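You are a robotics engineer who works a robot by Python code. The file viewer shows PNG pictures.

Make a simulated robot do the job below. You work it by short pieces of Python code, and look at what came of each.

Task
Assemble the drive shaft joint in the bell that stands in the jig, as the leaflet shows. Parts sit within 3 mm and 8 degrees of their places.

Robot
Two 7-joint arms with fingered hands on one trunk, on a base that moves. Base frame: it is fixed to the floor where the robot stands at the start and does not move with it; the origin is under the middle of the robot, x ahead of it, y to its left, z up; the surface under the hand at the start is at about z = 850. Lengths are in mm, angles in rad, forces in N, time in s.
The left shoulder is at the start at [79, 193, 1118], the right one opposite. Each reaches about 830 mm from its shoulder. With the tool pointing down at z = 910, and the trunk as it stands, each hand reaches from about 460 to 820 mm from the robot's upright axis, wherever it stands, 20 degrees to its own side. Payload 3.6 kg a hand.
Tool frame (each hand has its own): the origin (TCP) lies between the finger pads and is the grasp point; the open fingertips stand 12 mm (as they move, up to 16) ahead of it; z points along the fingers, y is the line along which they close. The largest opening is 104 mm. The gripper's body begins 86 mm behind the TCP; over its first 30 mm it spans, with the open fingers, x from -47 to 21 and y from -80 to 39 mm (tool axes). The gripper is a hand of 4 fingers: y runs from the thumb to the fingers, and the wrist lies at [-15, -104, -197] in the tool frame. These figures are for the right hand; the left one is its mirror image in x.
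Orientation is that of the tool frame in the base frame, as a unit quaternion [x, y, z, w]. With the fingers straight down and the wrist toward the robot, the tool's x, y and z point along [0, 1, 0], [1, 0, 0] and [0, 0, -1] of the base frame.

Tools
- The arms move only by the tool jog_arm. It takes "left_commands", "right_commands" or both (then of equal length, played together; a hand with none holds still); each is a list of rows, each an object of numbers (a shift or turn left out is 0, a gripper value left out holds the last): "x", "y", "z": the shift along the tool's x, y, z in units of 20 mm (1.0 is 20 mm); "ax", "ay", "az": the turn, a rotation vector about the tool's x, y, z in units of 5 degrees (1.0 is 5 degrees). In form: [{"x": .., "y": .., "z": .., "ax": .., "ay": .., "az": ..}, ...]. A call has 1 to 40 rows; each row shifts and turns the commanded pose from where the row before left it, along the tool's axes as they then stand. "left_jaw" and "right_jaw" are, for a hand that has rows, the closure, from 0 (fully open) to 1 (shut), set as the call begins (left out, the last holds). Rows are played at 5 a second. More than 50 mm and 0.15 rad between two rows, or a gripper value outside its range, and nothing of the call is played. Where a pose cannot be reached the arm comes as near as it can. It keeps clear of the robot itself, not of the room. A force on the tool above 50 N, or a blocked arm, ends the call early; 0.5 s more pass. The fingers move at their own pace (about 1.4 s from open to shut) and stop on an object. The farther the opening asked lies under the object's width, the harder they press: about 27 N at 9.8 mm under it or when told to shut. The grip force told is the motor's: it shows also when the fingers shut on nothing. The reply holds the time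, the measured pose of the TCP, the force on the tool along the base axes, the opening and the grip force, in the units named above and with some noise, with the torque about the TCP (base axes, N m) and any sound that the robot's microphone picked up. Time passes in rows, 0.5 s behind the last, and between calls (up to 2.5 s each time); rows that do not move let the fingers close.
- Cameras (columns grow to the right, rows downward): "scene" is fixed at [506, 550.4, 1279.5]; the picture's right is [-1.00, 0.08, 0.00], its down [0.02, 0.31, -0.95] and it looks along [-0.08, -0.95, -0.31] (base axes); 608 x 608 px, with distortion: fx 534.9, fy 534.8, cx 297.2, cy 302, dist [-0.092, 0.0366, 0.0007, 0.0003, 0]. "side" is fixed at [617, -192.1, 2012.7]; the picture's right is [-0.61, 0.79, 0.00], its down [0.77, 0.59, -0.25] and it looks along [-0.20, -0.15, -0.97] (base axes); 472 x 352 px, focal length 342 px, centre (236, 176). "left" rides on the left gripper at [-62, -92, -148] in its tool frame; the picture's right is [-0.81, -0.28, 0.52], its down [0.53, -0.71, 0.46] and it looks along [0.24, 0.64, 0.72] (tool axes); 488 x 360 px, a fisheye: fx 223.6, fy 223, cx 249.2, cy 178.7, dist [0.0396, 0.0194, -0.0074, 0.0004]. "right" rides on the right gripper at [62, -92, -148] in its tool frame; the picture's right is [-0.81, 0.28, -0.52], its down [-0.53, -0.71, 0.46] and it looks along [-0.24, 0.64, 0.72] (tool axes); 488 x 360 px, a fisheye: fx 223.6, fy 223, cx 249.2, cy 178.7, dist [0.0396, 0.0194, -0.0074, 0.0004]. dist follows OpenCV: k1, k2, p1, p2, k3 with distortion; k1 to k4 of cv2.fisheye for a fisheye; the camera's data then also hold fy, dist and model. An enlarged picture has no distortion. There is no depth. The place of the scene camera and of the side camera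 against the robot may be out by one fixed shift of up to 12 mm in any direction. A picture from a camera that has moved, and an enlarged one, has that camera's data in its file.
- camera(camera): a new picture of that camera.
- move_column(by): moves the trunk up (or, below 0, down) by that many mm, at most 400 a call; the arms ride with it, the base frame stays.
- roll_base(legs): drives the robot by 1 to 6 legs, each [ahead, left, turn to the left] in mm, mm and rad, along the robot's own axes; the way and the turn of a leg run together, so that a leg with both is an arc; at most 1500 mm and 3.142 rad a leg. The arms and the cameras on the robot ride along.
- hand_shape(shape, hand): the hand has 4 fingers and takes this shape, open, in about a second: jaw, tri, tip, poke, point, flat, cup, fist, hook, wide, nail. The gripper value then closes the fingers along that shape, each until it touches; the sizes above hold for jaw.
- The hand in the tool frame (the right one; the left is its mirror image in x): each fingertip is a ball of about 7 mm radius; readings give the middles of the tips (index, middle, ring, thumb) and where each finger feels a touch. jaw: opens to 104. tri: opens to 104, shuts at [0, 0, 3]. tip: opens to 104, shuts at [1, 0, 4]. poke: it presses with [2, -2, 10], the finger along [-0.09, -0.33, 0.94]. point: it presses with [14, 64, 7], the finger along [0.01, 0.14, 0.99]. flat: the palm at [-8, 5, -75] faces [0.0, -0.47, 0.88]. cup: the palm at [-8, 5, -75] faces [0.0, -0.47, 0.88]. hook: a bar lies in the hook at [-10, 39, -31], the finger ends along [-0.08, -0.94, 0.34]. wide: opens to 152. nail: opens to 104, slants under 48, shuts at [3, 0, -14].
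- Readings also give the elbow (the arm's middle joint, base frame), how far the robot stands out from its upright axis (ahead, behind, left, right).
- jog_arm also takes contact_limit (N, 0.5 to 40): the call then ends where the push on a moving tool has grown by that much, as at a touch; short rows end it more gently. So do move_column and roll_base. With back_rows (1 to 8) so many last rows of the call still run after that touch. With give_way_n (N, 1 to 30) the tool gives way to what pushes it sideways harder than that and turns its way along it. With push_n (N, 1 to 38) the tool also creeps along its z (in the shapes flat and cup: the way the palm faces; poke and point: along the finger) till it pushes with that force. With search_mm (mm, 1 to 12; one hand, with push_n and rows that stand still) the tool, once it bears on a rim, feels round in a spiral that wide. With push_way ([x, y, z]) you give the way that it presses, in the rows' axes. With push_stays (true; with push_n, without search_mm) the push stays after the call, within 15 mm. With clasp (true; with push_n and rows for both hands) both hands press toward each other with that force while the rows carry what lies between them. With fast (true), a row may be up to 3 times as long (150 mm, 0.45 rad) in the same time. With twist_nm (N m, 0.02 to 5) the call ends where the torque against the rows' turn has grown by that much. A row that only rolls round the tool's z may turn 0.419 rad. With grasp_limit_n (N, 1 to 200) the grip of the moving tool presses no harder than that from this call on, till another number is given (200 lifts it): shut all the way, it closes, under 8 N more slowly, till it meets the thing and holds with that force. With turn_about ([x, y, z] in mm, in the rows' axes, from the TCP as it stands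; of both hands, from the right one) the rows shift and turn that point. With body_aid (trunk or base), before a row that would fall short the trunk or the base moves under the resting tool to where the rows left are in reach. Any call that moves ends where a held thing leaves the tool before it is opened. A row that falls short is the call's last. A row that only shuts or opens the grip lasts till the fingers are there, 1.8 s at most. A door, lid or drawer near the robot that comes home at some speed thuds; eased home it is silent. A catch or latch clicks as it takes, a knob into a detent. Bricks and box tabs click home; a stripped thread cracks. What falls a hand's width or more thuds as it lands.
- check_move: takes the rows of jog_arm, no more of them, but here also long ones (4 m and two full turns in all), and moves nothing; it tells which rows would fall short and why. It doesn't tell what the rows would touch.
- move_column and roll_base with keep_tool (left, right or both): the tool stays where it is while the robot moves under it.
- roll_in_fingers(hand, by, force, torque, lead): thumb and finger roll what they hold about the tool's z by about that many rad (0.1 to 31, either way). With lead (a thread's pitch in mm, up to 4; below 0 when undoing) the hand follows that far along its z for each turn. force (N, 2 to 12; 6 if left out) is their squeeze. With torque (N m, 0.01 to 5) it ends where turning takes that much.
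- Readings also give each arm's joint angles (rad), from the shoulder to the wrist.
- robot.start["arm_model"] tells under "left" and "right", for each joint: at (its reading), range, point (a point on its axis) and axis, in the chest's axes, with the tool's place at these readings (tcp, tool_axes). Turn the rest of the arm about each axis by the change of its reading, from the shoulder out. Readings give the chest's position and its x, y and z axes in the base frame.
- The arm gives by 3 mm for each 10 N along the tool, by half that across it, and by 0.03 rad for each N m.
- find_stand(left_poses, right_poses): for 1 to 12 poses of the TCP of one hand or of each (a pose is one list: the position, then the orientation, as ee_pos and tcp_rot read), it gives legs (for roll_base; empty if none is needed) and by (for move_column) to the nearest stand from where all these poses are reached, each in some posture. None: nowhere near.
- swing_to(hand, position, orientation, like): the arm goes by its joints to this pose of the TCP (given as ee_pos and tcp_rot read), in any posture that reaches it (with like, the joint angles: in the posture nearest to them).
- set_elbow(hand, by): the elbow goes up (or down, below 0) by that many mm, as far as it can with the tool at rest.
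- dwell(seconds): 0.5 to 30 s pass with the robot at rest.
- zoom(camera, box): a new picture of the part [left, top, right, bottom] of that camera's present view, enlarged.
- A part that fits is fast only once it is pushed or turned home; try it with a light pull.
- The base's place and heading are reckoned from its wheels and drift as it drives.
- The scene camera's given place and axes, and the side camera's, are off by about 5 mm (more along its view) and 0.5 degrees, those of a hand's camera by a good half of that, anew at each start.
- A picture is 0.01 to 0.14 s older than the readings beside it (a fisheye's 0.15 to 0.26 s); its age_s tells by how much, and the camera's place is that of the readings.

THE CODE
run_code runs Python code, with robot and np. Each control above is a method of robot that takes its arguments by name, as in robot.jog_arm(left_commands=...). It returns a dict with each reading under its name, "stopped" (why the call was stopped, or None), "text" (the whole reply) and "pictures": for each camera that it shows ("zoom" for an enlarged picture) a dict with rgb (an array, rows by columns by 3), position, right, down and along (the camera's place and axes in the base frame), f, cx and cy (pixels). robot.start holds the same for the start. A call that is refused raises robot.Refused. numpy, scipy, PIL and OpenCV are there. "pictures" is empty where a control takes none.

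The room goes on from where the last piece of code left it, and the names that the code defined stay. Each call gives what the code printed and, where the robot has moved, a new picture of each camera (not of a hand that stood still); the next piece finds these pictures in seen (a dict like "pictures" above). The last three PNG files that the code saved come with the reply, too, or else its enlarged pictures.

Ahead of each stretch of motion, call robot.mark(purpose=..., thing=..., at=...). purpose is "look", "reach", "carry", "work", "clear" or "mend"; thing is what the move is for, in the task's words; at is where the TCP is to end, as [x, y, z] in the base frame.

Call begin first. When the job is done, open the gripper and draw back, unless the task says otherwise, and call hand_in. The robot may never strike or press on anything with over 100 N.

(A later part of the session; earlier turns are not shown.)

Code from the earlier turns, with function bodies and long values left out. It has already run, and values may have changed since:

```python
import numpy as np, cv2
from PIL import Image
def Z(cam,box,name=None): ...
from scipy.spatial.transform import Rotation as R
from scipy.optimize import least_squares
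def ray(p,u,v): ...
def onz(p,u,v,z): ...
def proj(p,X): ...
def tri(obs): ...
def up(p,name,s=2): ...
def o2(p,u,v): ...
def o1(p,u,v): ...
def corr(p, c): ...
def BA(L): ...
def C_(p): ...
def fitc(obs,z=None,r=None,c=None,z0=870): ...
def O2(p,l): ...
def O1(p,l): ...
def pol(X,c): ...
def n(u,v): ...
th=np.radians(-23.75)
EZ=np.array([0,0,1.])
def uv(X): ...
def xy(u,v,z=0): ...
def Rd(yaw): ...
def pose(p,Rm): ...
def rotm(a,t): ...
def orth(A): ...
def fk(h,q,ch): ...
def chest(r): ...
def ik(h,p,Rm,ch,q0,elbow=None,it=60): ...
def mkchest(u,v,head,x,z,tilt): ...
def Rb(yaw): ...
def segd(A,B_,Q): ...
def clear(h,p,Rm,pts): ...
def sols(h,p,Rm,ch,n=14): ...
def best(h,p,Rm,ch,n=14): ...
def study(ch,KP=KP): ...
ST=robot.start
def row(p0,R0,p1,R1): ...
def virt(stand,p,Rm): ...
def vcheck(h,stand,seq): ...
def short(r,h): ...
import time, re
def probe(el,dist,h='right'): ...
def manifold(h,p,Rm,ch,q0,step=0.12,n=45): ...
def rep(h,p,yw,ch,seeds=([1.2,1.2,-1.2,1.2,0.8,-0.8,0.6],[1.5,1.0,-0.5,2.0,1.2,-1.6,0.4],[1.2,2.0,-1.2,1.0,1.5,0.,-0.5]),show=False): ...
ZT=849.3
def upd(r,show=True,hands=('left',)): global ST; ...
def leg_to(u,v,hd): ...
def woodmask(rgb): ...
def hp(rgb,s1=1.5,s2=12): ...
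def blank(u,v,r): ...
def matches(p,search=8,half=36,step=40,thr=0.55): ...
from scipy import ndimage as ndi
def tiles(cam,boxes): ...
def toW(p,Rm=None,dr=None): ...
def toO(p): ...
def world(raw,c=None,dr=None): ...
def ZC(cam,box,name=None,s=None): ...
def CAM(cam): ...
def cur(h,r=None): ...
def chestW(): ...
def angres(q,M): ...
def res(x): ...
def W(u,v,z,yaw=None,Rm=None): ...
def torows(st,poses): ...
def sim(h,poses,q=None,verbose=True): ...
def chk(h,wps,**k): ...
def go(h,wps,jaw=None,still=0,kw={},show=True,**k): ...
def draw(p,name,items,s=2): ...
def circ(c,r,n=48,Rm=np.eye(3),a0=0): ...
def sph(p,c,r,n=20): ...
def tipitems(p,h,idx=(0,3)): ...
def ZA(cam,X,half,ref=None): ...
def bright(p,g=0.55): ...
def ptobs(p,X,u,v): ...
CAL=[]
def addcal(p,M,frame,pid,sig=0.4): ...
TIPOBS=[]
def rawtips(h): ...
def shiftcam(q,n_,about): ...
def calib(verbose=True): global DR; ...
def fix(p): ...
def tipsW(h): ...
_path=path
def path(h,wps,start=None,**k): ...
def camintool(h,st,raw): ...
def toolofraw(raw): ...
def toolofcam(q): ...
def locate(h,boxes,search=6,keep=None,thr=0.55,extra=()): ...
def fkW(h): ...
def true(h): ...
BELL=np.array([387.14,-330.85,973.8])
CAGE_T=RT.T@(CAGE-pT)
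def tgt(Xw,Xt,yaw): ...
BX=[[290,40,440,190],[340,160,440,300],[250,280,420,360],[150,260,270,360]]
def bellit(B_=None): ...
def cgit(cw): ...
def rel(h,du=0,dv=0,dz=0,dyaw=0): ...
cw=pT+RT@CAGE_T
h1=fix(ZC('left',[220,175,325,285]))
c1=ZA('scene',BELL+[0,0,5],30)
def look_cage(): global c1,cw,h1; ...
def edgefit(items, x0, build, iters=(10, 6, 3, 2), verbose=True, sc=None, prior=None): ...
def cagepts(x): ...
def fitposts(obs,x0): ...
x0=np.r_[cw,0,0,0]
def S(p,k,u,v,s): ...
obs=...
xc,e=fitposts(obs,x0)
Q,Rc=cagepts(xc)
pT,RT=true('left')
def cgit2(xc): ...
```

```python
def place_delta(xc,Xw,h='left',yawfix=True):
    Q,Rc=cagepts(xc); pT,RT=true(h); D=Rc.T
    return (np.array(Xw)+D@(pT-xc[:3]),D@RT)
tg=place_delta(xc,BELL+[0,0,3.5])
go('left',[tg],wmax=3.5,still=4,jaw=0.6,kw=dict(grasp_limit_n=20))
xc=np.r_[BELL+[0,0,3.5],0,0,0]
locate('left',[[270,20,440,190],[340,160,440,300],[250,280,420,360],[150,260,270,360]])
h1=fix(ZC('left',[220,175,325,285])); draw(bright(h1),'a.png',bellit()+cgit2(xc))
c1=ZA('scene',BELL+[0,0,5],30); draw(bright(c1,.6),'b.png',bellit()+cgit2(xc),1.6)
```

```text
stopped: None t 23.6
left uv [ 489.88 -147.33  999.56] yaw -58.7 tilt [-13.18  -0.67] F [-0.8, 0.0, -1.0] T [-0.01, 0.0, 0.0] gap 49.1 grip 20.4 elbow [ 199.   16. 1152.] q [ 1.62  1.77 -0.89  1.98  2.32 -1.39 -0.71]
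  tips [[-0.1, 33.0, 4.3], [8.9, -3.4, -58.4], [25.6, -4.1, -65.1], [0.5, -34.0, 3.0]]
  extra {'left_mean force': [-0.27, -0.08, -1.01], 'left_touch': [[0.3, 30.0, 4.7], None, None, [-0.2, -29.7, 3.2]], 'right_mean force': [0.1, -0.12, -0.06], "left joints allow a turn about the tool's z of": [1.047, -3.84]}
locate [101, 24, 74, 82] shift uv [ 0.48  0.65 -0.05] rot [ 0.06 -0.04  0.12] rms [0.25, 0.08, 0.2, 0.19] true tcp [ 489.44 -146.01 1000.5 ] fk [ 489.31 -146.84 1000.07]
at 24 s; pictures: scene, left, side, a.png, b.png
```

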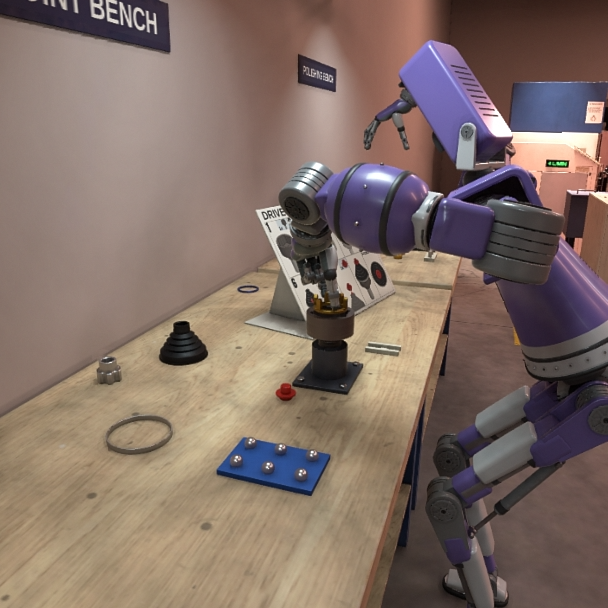

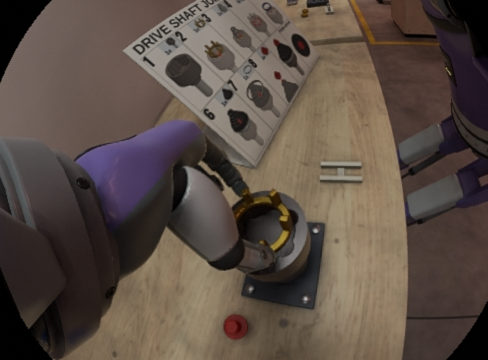

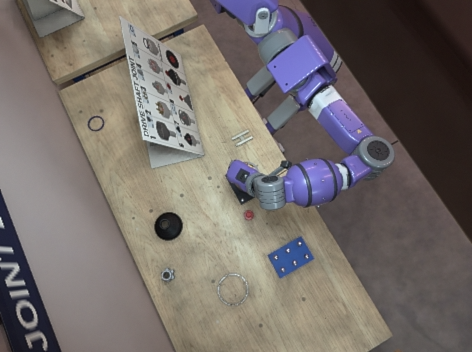

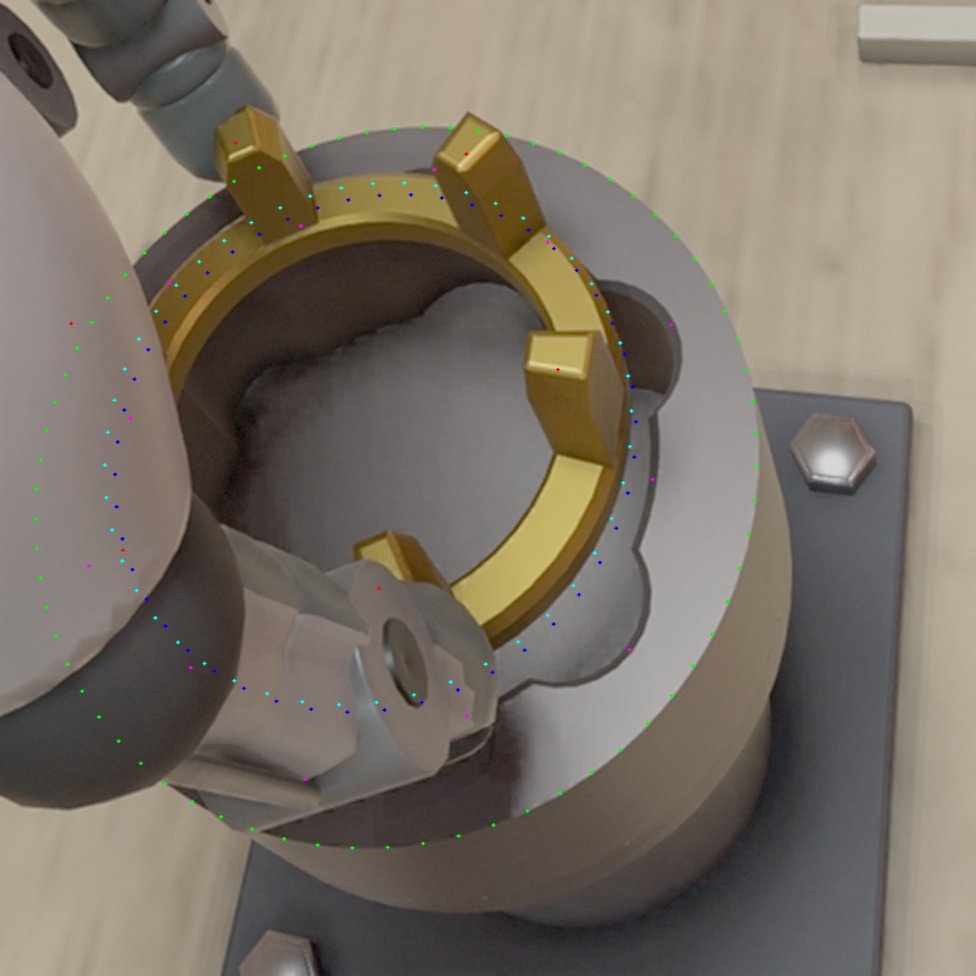

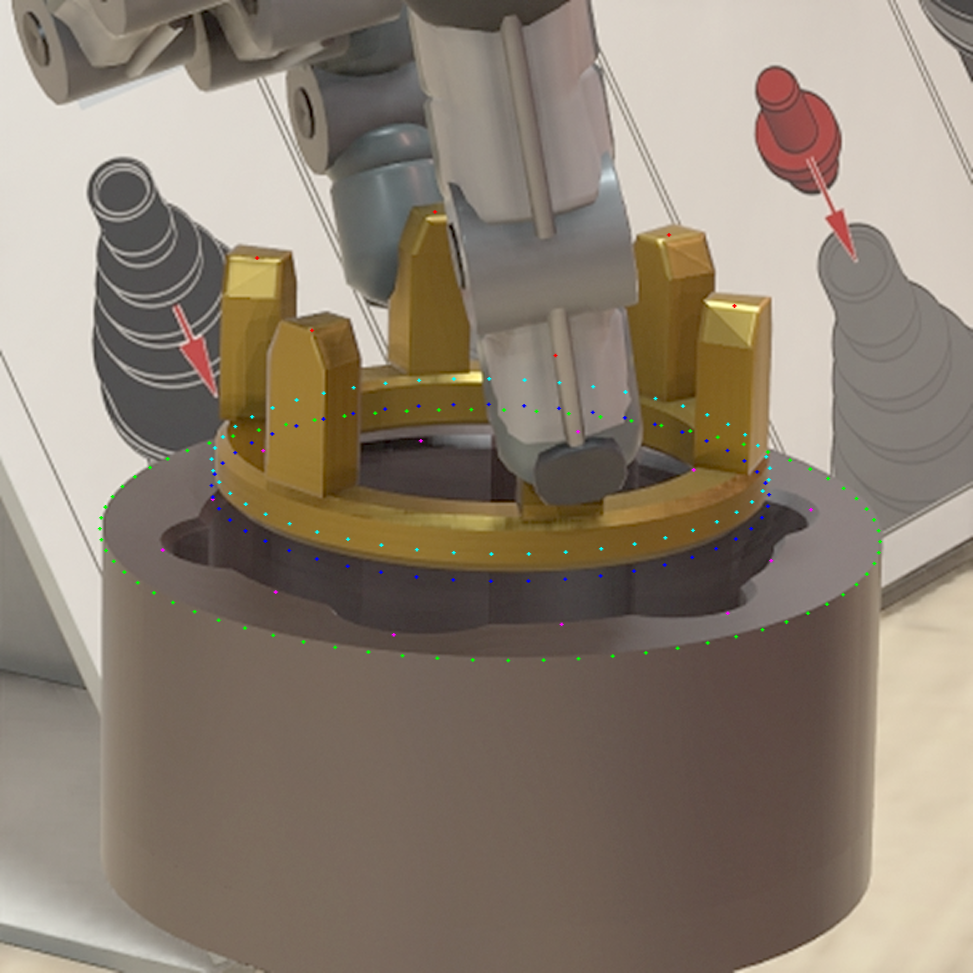

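```python
def arc(c,r,a0,a1,n=30,Rm=np.eye(3)):
    a=np.radians(np.linspace(a0,a1,n))+th; return np.array(c)+r*np.stack([np.cos(a),np.sin(a),0*a],1)@Rm.T,np.stack([-np.sin(a),np.cos(a),0*a],1)@Rm.T
def cat(l): return np.vstack([a[0] for a in l]),np.vstack([a[1] for a in l])
def fitbell(pics,arcs):
    def build(x,p): return cat([arc(x[:3],x[3],*a) for a in arcs[p['raw']['cam']]])
    x=edgefit(pics,np.r_[BELL,42],build,iters=(4,3,2)); print('bell',uv(x[:3]),x[3]); return x
xb=fitbell([h1,c1],{'left':[(120,270,60),(50,75,10)],'scene':[(-20,10,10),(20,190,50)]})
obs=[S(c1,5,260,251,1.6),S(c1,0,315,320,1.6),S(c1,4,435,210,1.6),S(c1,3,672,232,1.6),S(c1,2,737,300,1.6),S(h1,4,237,133,2),S(h1,3,463,144,2),S(h1,2,558,353,2)]
xc,e=fitposts(obs,xc); Q,Rc=cagepts(xc); pT,RT=true('left')
print(uv(xc[:3]),np.degrees(xc[3:]),e,'bottom in tool',RT.T@(xc[:3]-pT))
draw(bright(h1),'a.png',cgit2(xc)+[(circ(xb[:3],xb[3],72),)]); draw(bright(c1,.6),'b.png',cgit2(xc)+[(circ(xb[:3],xb[3],72),)],1.6)
```

```text
edgefit median px 0.06
bell [ 487.34 -146.78  974.22] 41.96951296239588
[ 487.76 -147.77  977.58] [ 0.96 -0.55  0.35] 0.1802401021545485 bottom in tool [ 2.96  1.06 22.84]
at 24 s; pictures: a.png, b.png
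```

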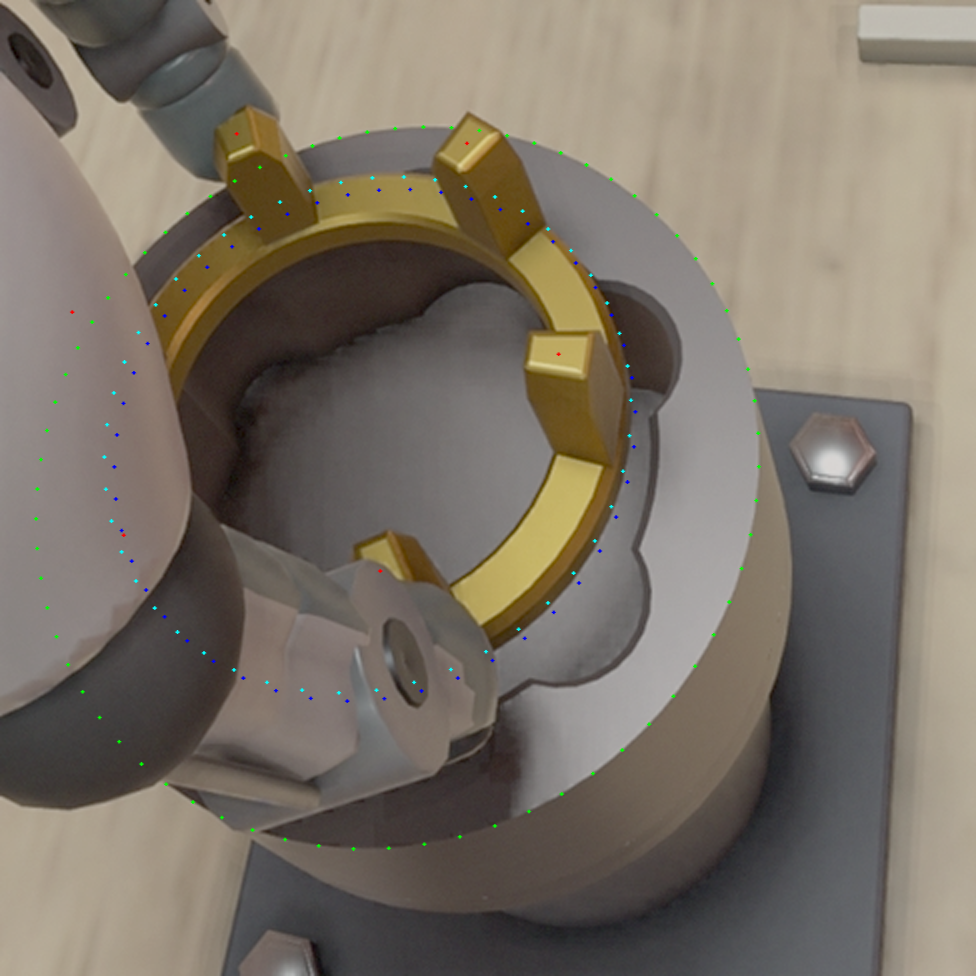

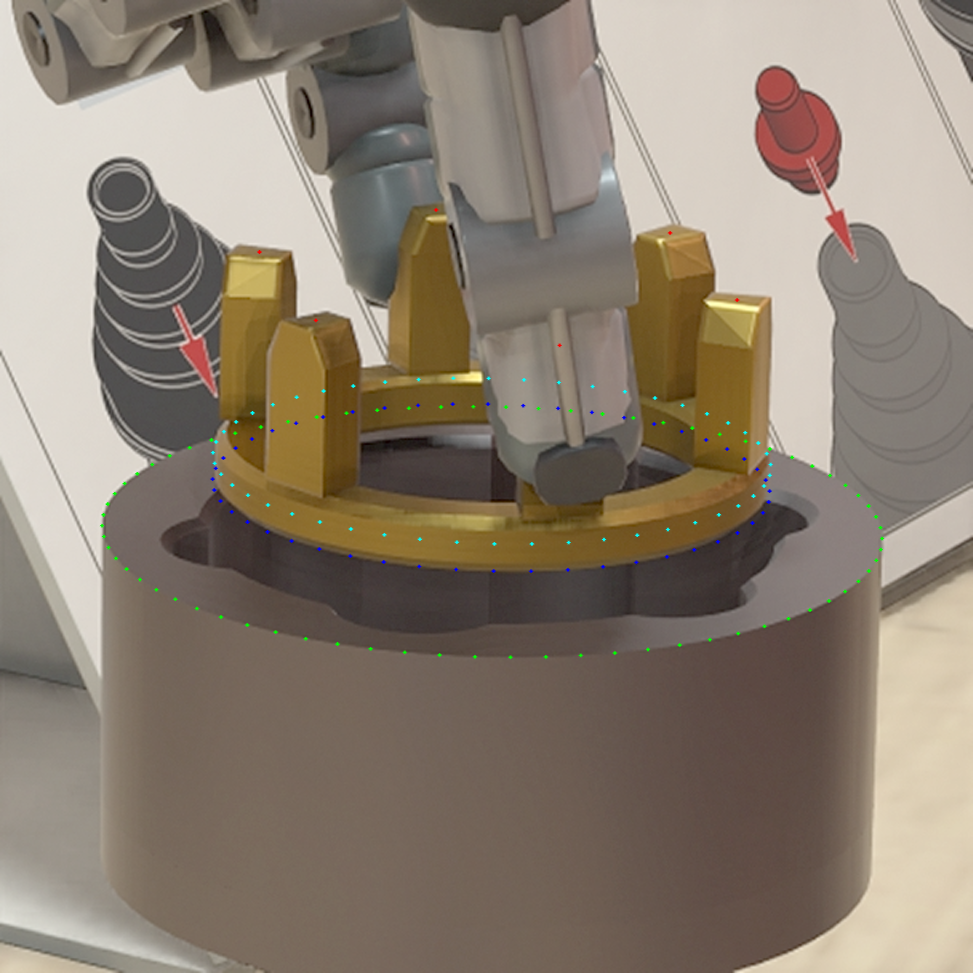

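```python
BELL=np.r_[xb[:2],974.1]
robot.mark(purpose='carry',thing='cage',at=[float(a) for a in toO(BELL+[0,0,14])])
st=true('left'); poses=[rel('left',-0.3,0.9,-z) for z in (0.5,1.5,3,4.5,6,8,10,12)]
upd(robot.jog_arm(left_commands=torows(st,poses)+[dict(x=0)]*2,contact_limit=3.5))
xc[:3]+=xy(-0.3,0.9,-12)
BXT=[[270,20,440,190],[340,160,440,300],[250,280,420,360],[150,260,270,360]]
locate('left',BXT)
h1=fix(ZC('left',[220,175,325,285])); draw(bright(h1),'a.png',cgit2(xc))
c1=ZA('scene',BELL+[0,0,5],30); draw(bright(c1,.6),'b.png',cgit2(xc),1.2)
```

```text
stopped: None t 25.8
left uv [ 490.4  -144.72  987.06] yaw -58.7 tilt [-13.18  -0.67] F [-1.1, 0.1, -1.6] T [0.01, -0.01, -0.01] gap 49.1 grip 20.3 elbow [ 199.   17. 1149.] q [ 1.61  1.78 -0.92  1.98  2.31 -1.35 -0.74]
  tips [[-0.1, 33.0, 4.3], [8.9, -3.4, -58.4], [25.6, -4.1, -65.1], [0.5, -34.0, 3.0]]
  extra {'left_mean force': [-0.42, 0.18, -1.12], 'left_touch': [[0.1, 29.7, 4.5], None, None, [-0.7, -30.1, 3.0]], 'right_mean force': [-0.58, -0.29, -0.16], "left joints allow a turn about the tool's z of": [1.047, -3.84]}
locate [100, 24, 69, 68] shift uv [-0.06 -0.67 -0.33] rot [ 0.03 -0.09  0.11] rms [0.29, 0.07, 0.24, 0.22] true tcp [ 489.27 -144.58  988.84] fk [ 489.09 -145.73  988.1 ]
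at 26 s; pictures: scene, left, side, a.png, b.png
```

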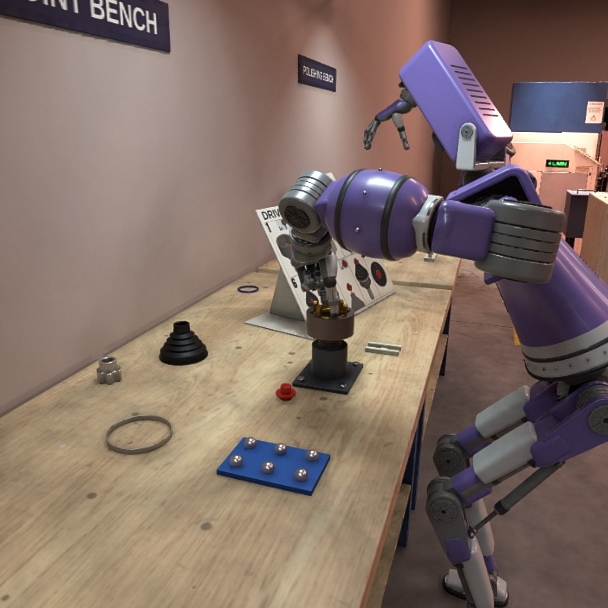

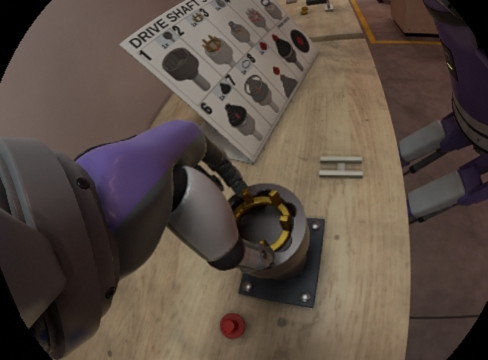

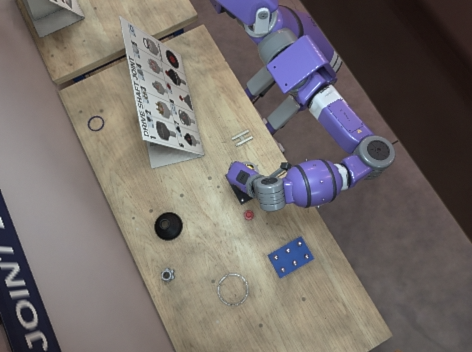

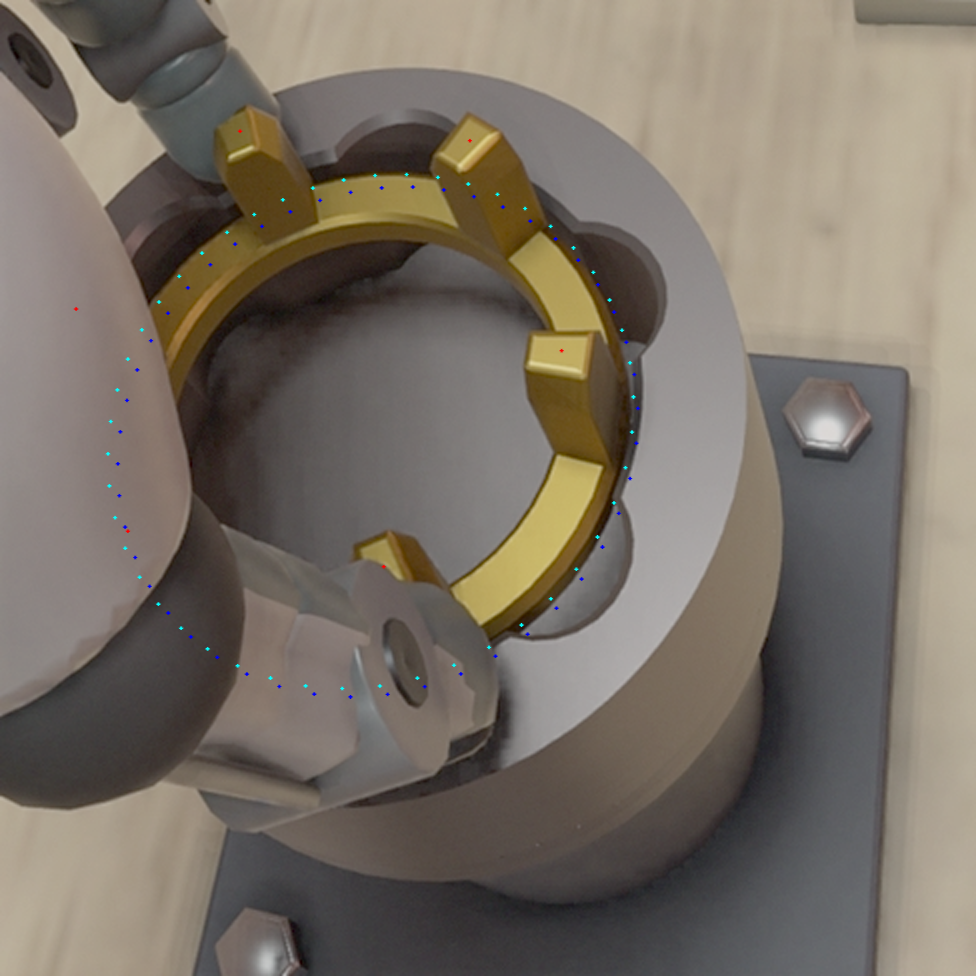

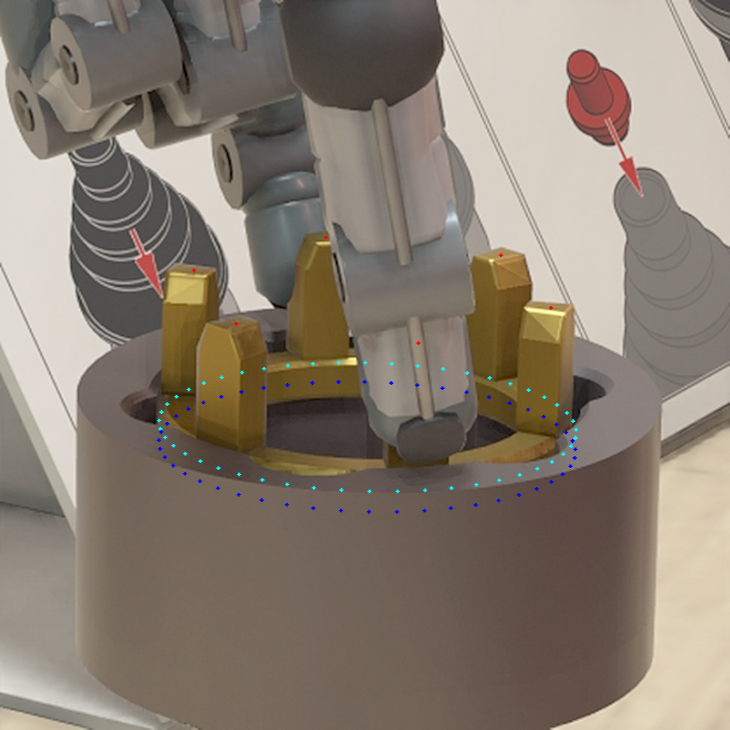

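```python
go('left',[rel('left',-0.2,-0.3,-2.2)],ease=False,kw=dict(contact_limit=3.5),show=False)
robot.mark(purpose='clear',thing='cage',at=[float(a) for a in toO(BELL+[0,0,14])])
upd(robot.jog_arm(left_commands=[dict(x=0)]*3,left_jaw=0.33))
print([l for l in ST['text'].split('\n') if 'sound' in l.lower() or 'heard' in l.lower()])
locate('left',BXT)
xc=np.r_[BELL[:2],941.5,0,0,0]
h1=fix(ZC('left',[220,175,325,285])); draw(bright(h1),'a.png',cgit2(xc))
```

```text
stopped: None t 28.5
left uv [ 490.64 -144.51  987.36] yaw -58.6 tilt [-13.19  -0.69] F [0.0, 0.0, -0.4] T [-0.05, 0.01, -0.01] gap 69.4 grip 0.1 elbow [ 199.   17. 1149.] q [ 1.61  1.78 -0.92  1.98  2.31 -1.35 -0.75]
  tips [[0.5, 42.5, 3.9], [9.1, -4.2, -47.4], [25.0, -7.0, -54.3], [0.7, -42.7, 3.3]]
  extra {'left_mean force': [-0.18, 0.04, 0.43], 'right_mean force': [-0.03, -0.15, -0.01], "left joints allow a turn about the tool's z of": [1.047, -3.84]}
[]
locate [100, 24, 69, 67] shift uv [-0.93  0.16 -0.69] rot [ 0.01 -0.04  0.07] rms [0.26, 0.07, 0.24, 0.27] true tcp [ 489.25 -144.63  986.94] fk [ 489.55 -145.36  987.31]
at 29 s; pictures: scene, left, side, a.png
```

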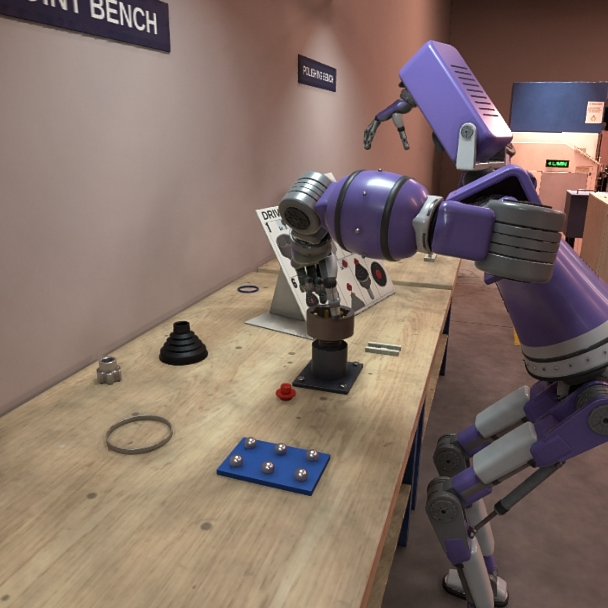

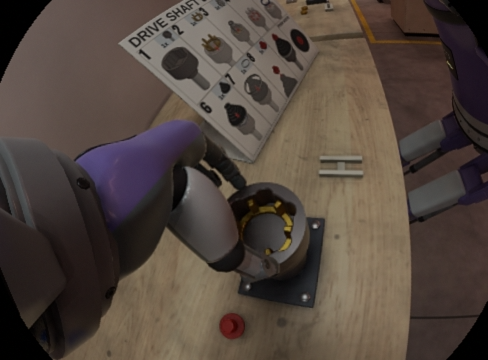

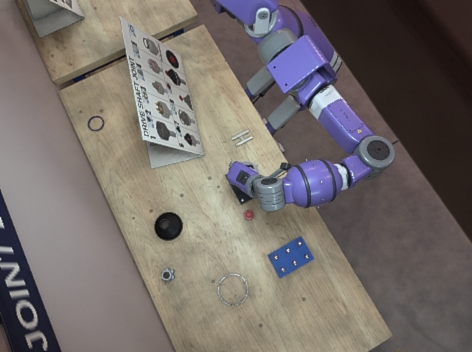

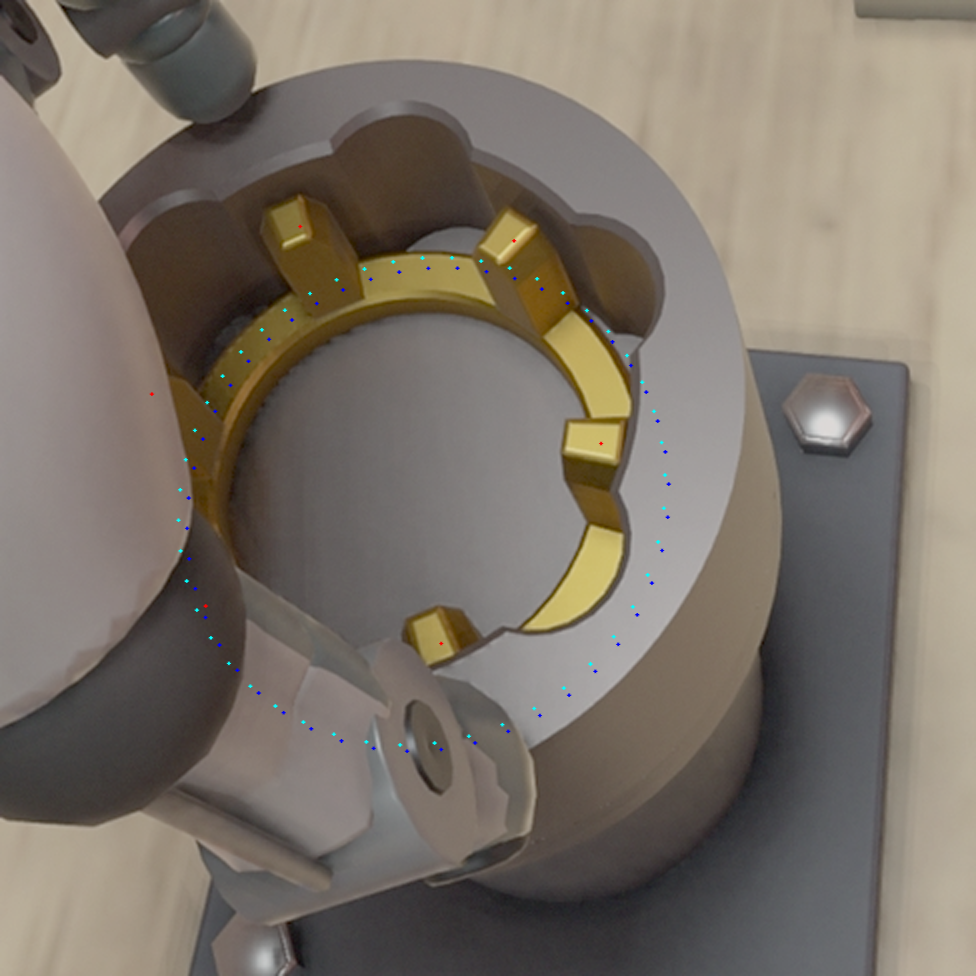

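```python
RACE=np.array([784.4,-343.8,ZT]); ru=uv(RACE); print(ru)
p_,R_=true('left')
wp=[(p_+xy(3,2,30),R_),W(640,-80,1030,-25),W(800,-18,975,12),W(ru[0]-3,ru[1]-1,920,18)]
chk('left',wp+[W(ru[0],ru[1],886,18)])
robot.mark(purpose='reach',thing='inner race',at=[float(a) for a in toO(RACE+[0,0,37])])
o=sim('left',path('left',wp)[1]); print([a[2].tolist() for a in o[-6:]])
```

```text
[856.43   1.23 849.3 ]
sim err 0.0 min leaflet clearance 158 lowest elbow 1068.0 end elbow [ 479. -112. 1068.] [ 1.87  0.7  -0.86  0.56  0.96 -1.03  0.07]
17 rows: ok
sim err 0.0 min leaflet clearance 158 lowest elbow 1077.0 end elbow [ 476. -105. 1080.] [ 1.92  0.73 -0.87  0.62  0.96 -1.11  0.1 ]
[[377.0, -22.0, 1083.0], [399.0, -36.0, 1080.0], [422.0, -52.0, 1078.0], [446.0, -72.0, 1077.0], [465.0, -92.0, 1078.0], [476.0, -105.0, 1080.0]]
at 29 s; pictures: scene, side
```

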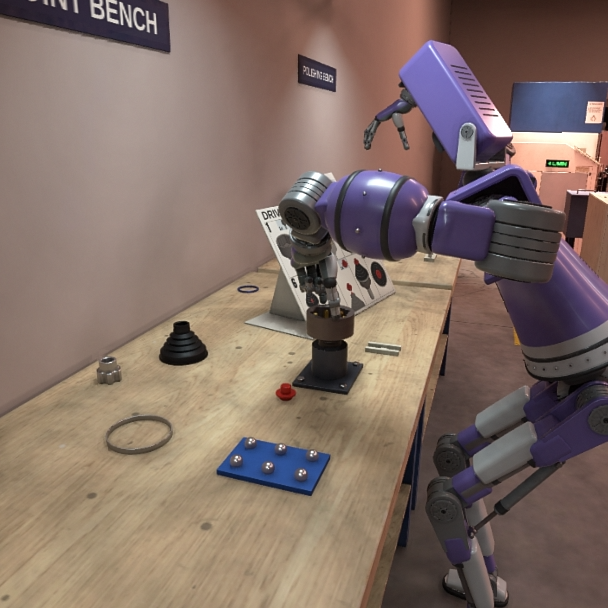

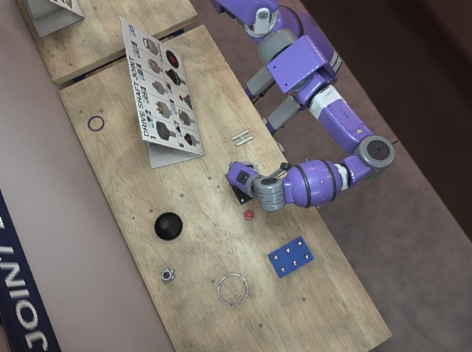

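```python
wp[-1]=W(ru[0],ru[1],908,18)
go('left',wp,jaw=0.5,still=2)
BXF=[[290,140,440,260],[260,250,400,360],[340,190,470,330],[150,270,270,360]]
locate('left',BXF,keep='left6')
def raceit(c,a0): return [(circ(c+[0,0,40],15.3),(0,255,0)),(circ(c+[0,0,22],21.3,6,a0=a0),(255,0,0))]
h1=ZA('left',RACE+[0,0,25],50); h1=fix(h1); draw(bright(h1),'a.png',raceit(RACE,47.5)+tipitems(h1,'left'))
c1=ZA('scene',RACE+[0,0,40],30); draw(c1,'b.png',raceit(RACE,47.5)+tipitems(c1,'left'),1.5)
```

```text
stopped: None t 32.4
left uv [859.97  -2.17 905.26] yaw 17.7 tilt [-0.11 -0.4 ] F [0.0, -0.7, -0.6] T [0.02, -0.03, -0.04] gap 52.0 grip 0.1 elbow [ 481. -106. 1081.] q [ 1.89  0.69 -0.81  0.55  0.92 -1.07  0.06]
  tips [[-0.2, 33.1, 3.5], [8.8, -3.5, -46.6], [25.0, -7.0, -54.3], [-0.6, -34.0, 2.7]]
  extra {'left_mean force': [-0.11, 0.03, -0.17], 'right_mean force': [-0.22, -0.33, 0.04], "left joints allow a turn about the tool's z of": [0.175, -0.698]}
locate [23, 23, 55, 56] shift uv [ 0.59 -1.45 -0.79] rot [-0.   -0.03  0.04] rms [0.16, 0.22, 0.2, 0.18] true tcp [858.3   -3.13 906.71] fk [859.38  -2.15 906.92]
at 32 s; pictures: scene, left, side, a.png, b.png
```

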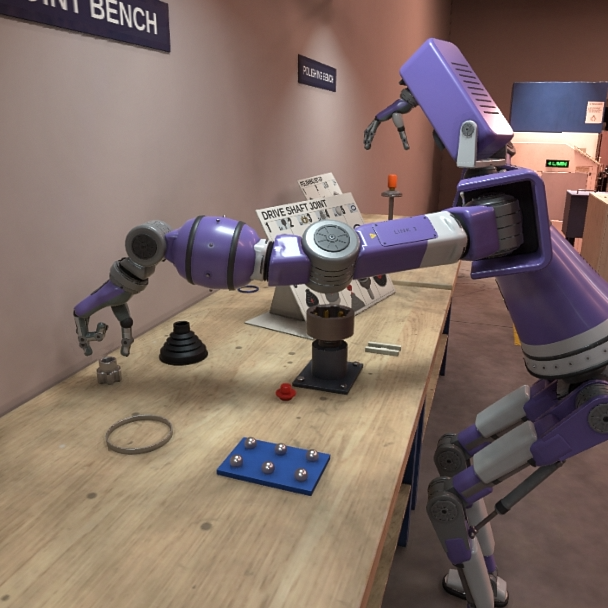

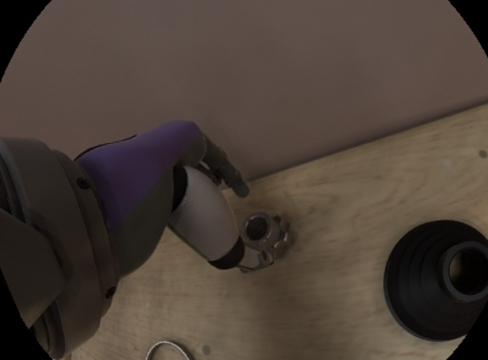

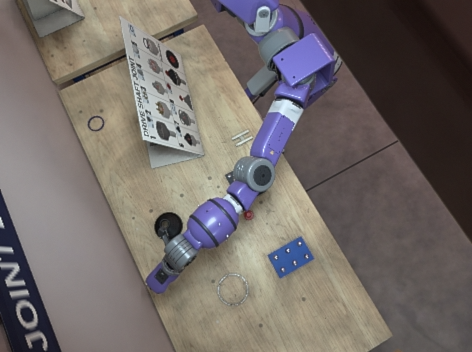

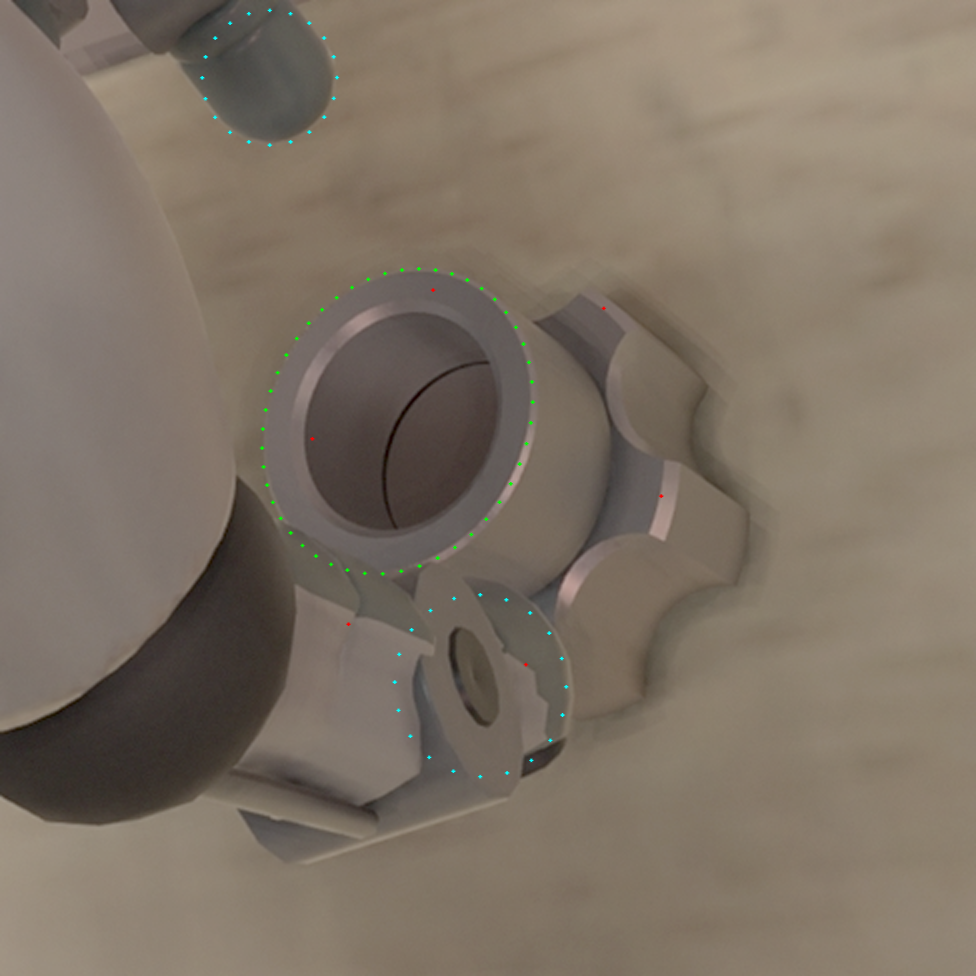

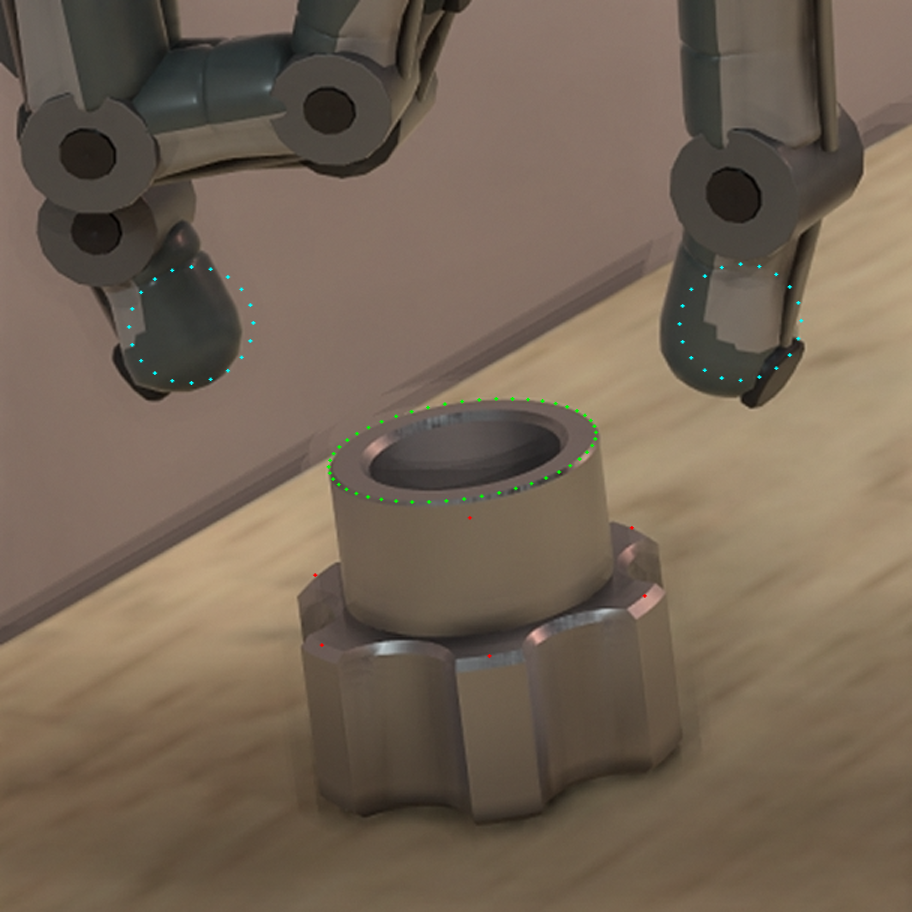

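```python
T=np.array(ST['left_fingertips']); p6,R6=toolofraw(h1['raw'])
TIPOBS.append(dict(raw=c1['raw'],X=p6+R6@T[0],u=185/1.5,v=334/1.5,frame=1,pid='left6',sig=0.5))
TIPOBS.append(dict(raw=c1['raw'],X=p6+R6@T[3],u=722/1.5,v=333/1.5,frame=1,pid='left6',sig=0.8))
TIPOBS.append(dict(raw=h1['raw'],X=p6+R6@T[0],u=269/2,v=77/2,frame=1,pid='left6',sig=0.5))
N=calib()
locate('left',BXF)
def cmdpose(h):
    k=h+' fingertips at the last pose, as now bent (base frame)'
    def q(rw): return np.array(robot.check_move(**{h+'_commands':[rw]})[k]).mean(0)
    a,b,c,d=q(dict(x=90.)),q(dict(x=-90.)),q(dict(y=90.)),q(dict(y=-90.))
    x=(a-b)/3600; y=(c-d)/3600; Rm=orth(np.stack([x,y,np.cross(x,y)],1))
    return toW((a+b+c+d)/4-Rm@np.array(ST[h+'_fingertips']).mean(0),Rm)
t0=time.time(); pc,Rc_=cmdpose('left'); print(time.time()-t0,uv(pc),np.degrees(R.from_matrix(Rc_@Rb(18).T).as_rotvec()),np.degrees(R.from_matrix(true('left')[1]@Rb(18).T).as_rotvec()))
```

```text
left [ 0.37  1.36 -1.37] [-0.05 -0.01  0.21]
right [-0.02 -1.4   1.11] [0.02 0.06 0.01]
tz -1.5442306897313482 {0: (array([-0.38, -0.25]), np.float64(0.006)), 1: (array([-3.14, -3.07]), np.float64(-0.855))}
left0 [-0.16  0.61  2.27] [ 0.03  0.02 -0.06]
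left1 [ 0.13 -0.31 -1.11] [ 0.03 -0.04 -0.02]
left2 [-0.36 -0.71 -0.32] [0.12 0.01 0.03]
left3 [-0.12  0.55  1.66] [0.03 0.04 0.01]
left4 [-0.19  0.21 -0.73] [-0.01  0.04 -0.02]
left6 [ 0.15 -0.42 -0.65] [-0.01 -0.01  0.05]
right0 [ 0.13 -0.66  0.45] [-0.02 -0.01  0.05]
right1 [ 0.39  0.7  -0.47] [ 0.01 -0.01 -0.06]
[('left0', 10, 0.23), ('left0', 5, 0.39), ('left0', 8, 0.32), ('left0', 25, 0.3), ('left0', 6, 0.41), ('left0', 25, 0.3), ('right0', 10, 0.27), ('right0', 25, 1.16), ('right0', 8, 0.22), ('right0', 20, 0.29), ('right0', 6, 0.22), ('right0', 25, 0.29), ('left1', 25, 0.3), ('left1', 25, 0.37), ('left1', 25, 0.3), ('right1', 25, 0.76), ('right1', 25, 0.28), ('left2', 25, 0.11), ('left2', 5, 0.22), ('left2', 2, 0.53), ('left2', 25, 0.17), ('left3', 25, 0.11), ('left3', 22, 0.24), ('left3', 25, 0.29), ('left4', 25, 0.1), ('left4', 23, 0.24), ('left4', 18, 0.16), ('left6', 23, 0.15), ('left6', 23, 0.22), ('left6', 25, 0.21), ('left6', 25, 0.21), ('tip', 'left', 0.25), ('tip', 'scene', 0.31), ('tip', 'scene', 1.38), ('tip', 'scene', 0.41), ('tip', 'scene', 0.55), ('tip', 'scene', 0.46), ('tip', 'scene', 1.4), ('tip', 'left', 0.21)]
locate [23, 23, 55, 56] shift uv [ 0.1  -0.47 -0.64] rot [-0.01 -0.02  0.04] rms [0.14, 0.2, 0.22, 0.16] true tcp [858.94  -2.65 906.03] fk [860.54  -2.63 906.12]
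Traceback (most recent call last):
  File "code52", line 14, in <module>
    t0=time.time(); pc,Rc_=cmdpose('left'); print(time.time()-t0,uv(pc),np.degrees(R.from_matrix(Rc_@Rb(18).T).as_rotvec()),np.degrees(R.from_matrix(true('left')[1]@Rb(18).T).as_rotvec()))
                           ~~~~~~~^^^^^^^^
  File "code52", line 11, in cmdpose
    a,b,c,d=q(dict(x=90.)),q(dict(x=-90.)),q(dict(y=90.)),q(dict(y=-90.))
            ~^^^^^^^^^^^^^
  File "code52", line 10, in q
    def q(rw): return np.array(robot.check_move(**{h+'_commands':[rw]})[k]).mean(0)
                               ~~~~~~~~~~~~~~~~^^^^^^^^^^^^^^^^^^^^^^^^
Refused: 90.0 is not a number from -75 to 75
at 32 s; pictures: 305_zoom.png, 306_zoom.png, 307_zoom.png
```

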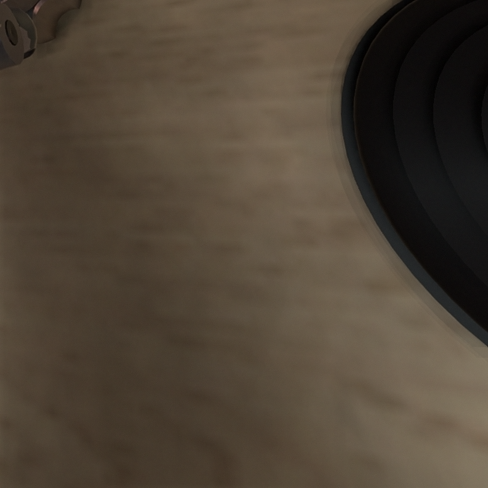

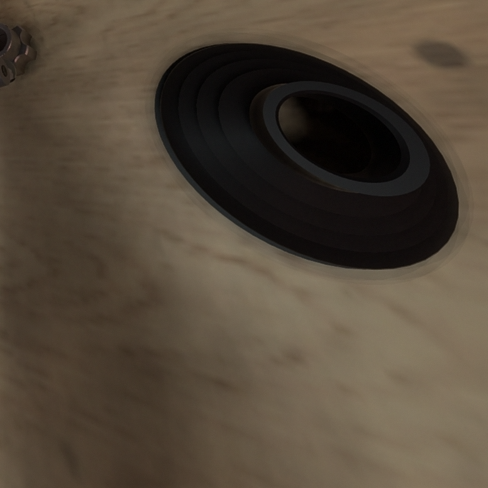

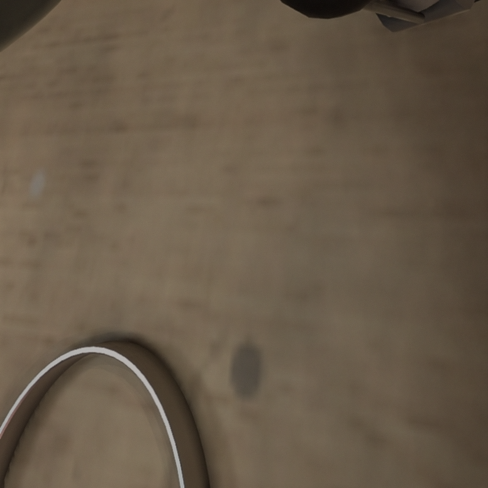

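```python
def cmdpose(h):
    k=h+' fingertips at the last pose, as now bent (base frame)'
    def q(rw): return np.array(robot.check_move(**{h+'_commands':[rw]})[k]).mean(0)
    a,b,c,d=q(dict(x=70.)),q(dict(x=-70.)),q(dict(y=70.)),q(dict(y=-70.))
    x=(a-b)/2800; y=(c-d)/2800; Rm=orth(np.stack([x,y,np.cross(x,y)],1))
    return toW((a+b+c+d)/4-Rm@np.array(ST[h+'_fingertips']).mean(0),Rm)
t0=time.time(); pc,Rc_=cmdpose('left'); print(time.time()-t0,uv(pc),np.degrees(R.from_matrix(Rc_@Rb(18).T).as_rotvec()),np.degrees(R.from_matrix(true('left')[1]@Rb(18).T).as_rotvec()))
Image.new('RGB',(8,8)).save('a.png')
```

```text
3.0670320987701416 [858.4   -1.8  906.06] [-0.21  0.17 -0.32] [-0.32  0.11 -0.21]
at 32 s; pictures: scene, side, a.png
```

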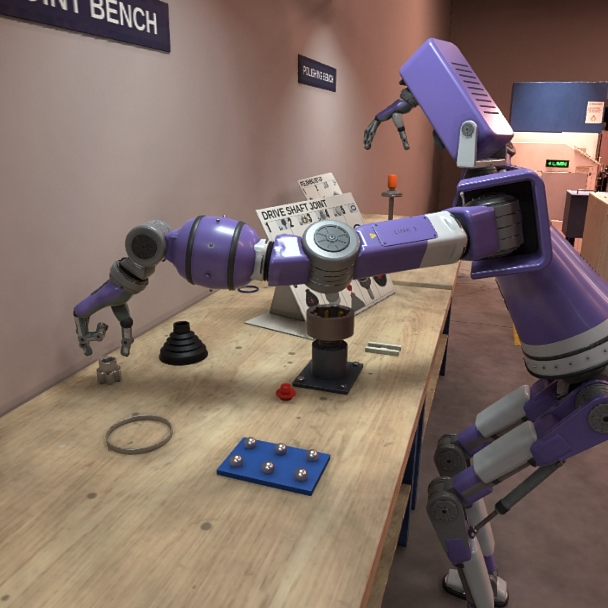

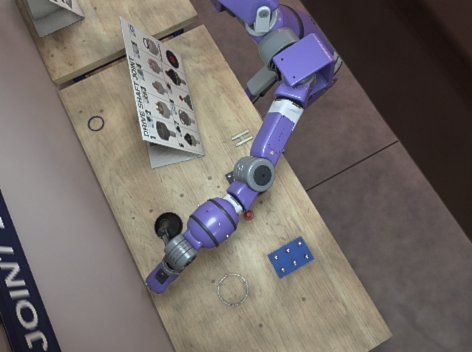

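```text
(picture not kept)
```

```python
def start_of(h,mode):
    pc,Rc_=cmdpose(h)
    return (pc,Rc_) if mode=='cmd' else (true(h)[0],Rc_)
def go(h,wps,jaw=None,still=0,kw={},show=True,mode='true',**k):
    st,po=_path(h,wps,start=start_of(h,mode),**k); rows=torows(st,po)+[dict(x=0)]*still
    a={h+'_commands':rows}; a.update(kw)
    if jaw is not None: a[h+'_jaw']=float(jaw)
    return upd(robot.jog_arm(**a),hands=(h,),show=show)
go('left',[W(ru[0]+0.2,ru[1],897,18),W(ru[0]+0.2,ru[1],888,18)],vmax=8,still=1,show=False)
upd(robot.jog_arm(left_commands=[dict(x=0)]*4,left_jaw=0.9,grasp_limit_n=20))
locate('left',BXF,keep='left7')
h1=fix(ZC('left',[215,175,305,265])); draw(bright(h1),'a.png',raceit(RACE,47.5)+tipitems(h1,'left'))
c1=ZA('scene',RACE+[0,0,30],28); draw(c1,'b.png',raceit(RACE,47.5)+tipitems(c1,'left'),1.5)
```

```text
stopped: None t 35.3
left uv [856.99   1.24 887.46] yaw 17.8 tilt [0.01 0.16] F [-0.7, -1.2, 0.2] T [-0.02, -0.02, 0.0] gap 24.2 grip 20.2 elbow [ 480. -101. 1068.] q [ 1.85  0.7  -0.81  0.57  0.92 -1.04  0.06]
  tips [[-6.0, 18.1, 4.2], [8.3, -2.7, -56.3], [24.9, -6.4, -63.9], [0.7, -20.2, 2.8]]
  extra {'left_mean force': [0.21, -0.14, 0.1], 'left_touch': [[-6.1, 13.9, 4.3], None, None, [-0.4, -16.3, 2.7]], 'right_mean force': [-0.08, -0.05, -0.13], "left joints allow a turn about the tool's z of": [0.175, -0.698]}
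locate [22, 16, 43, 42] shift uv [-1.21  0.96 -0.13] rot [ 0.02 -0.02  0.01] rms [0.19, 0.18, 0.21, 0.18] true tcp [855.53   2.06 888.67] fk [856.53   1.65 887.33]
at 35 s; pictures: scene, left, side, a.png, b.png
```

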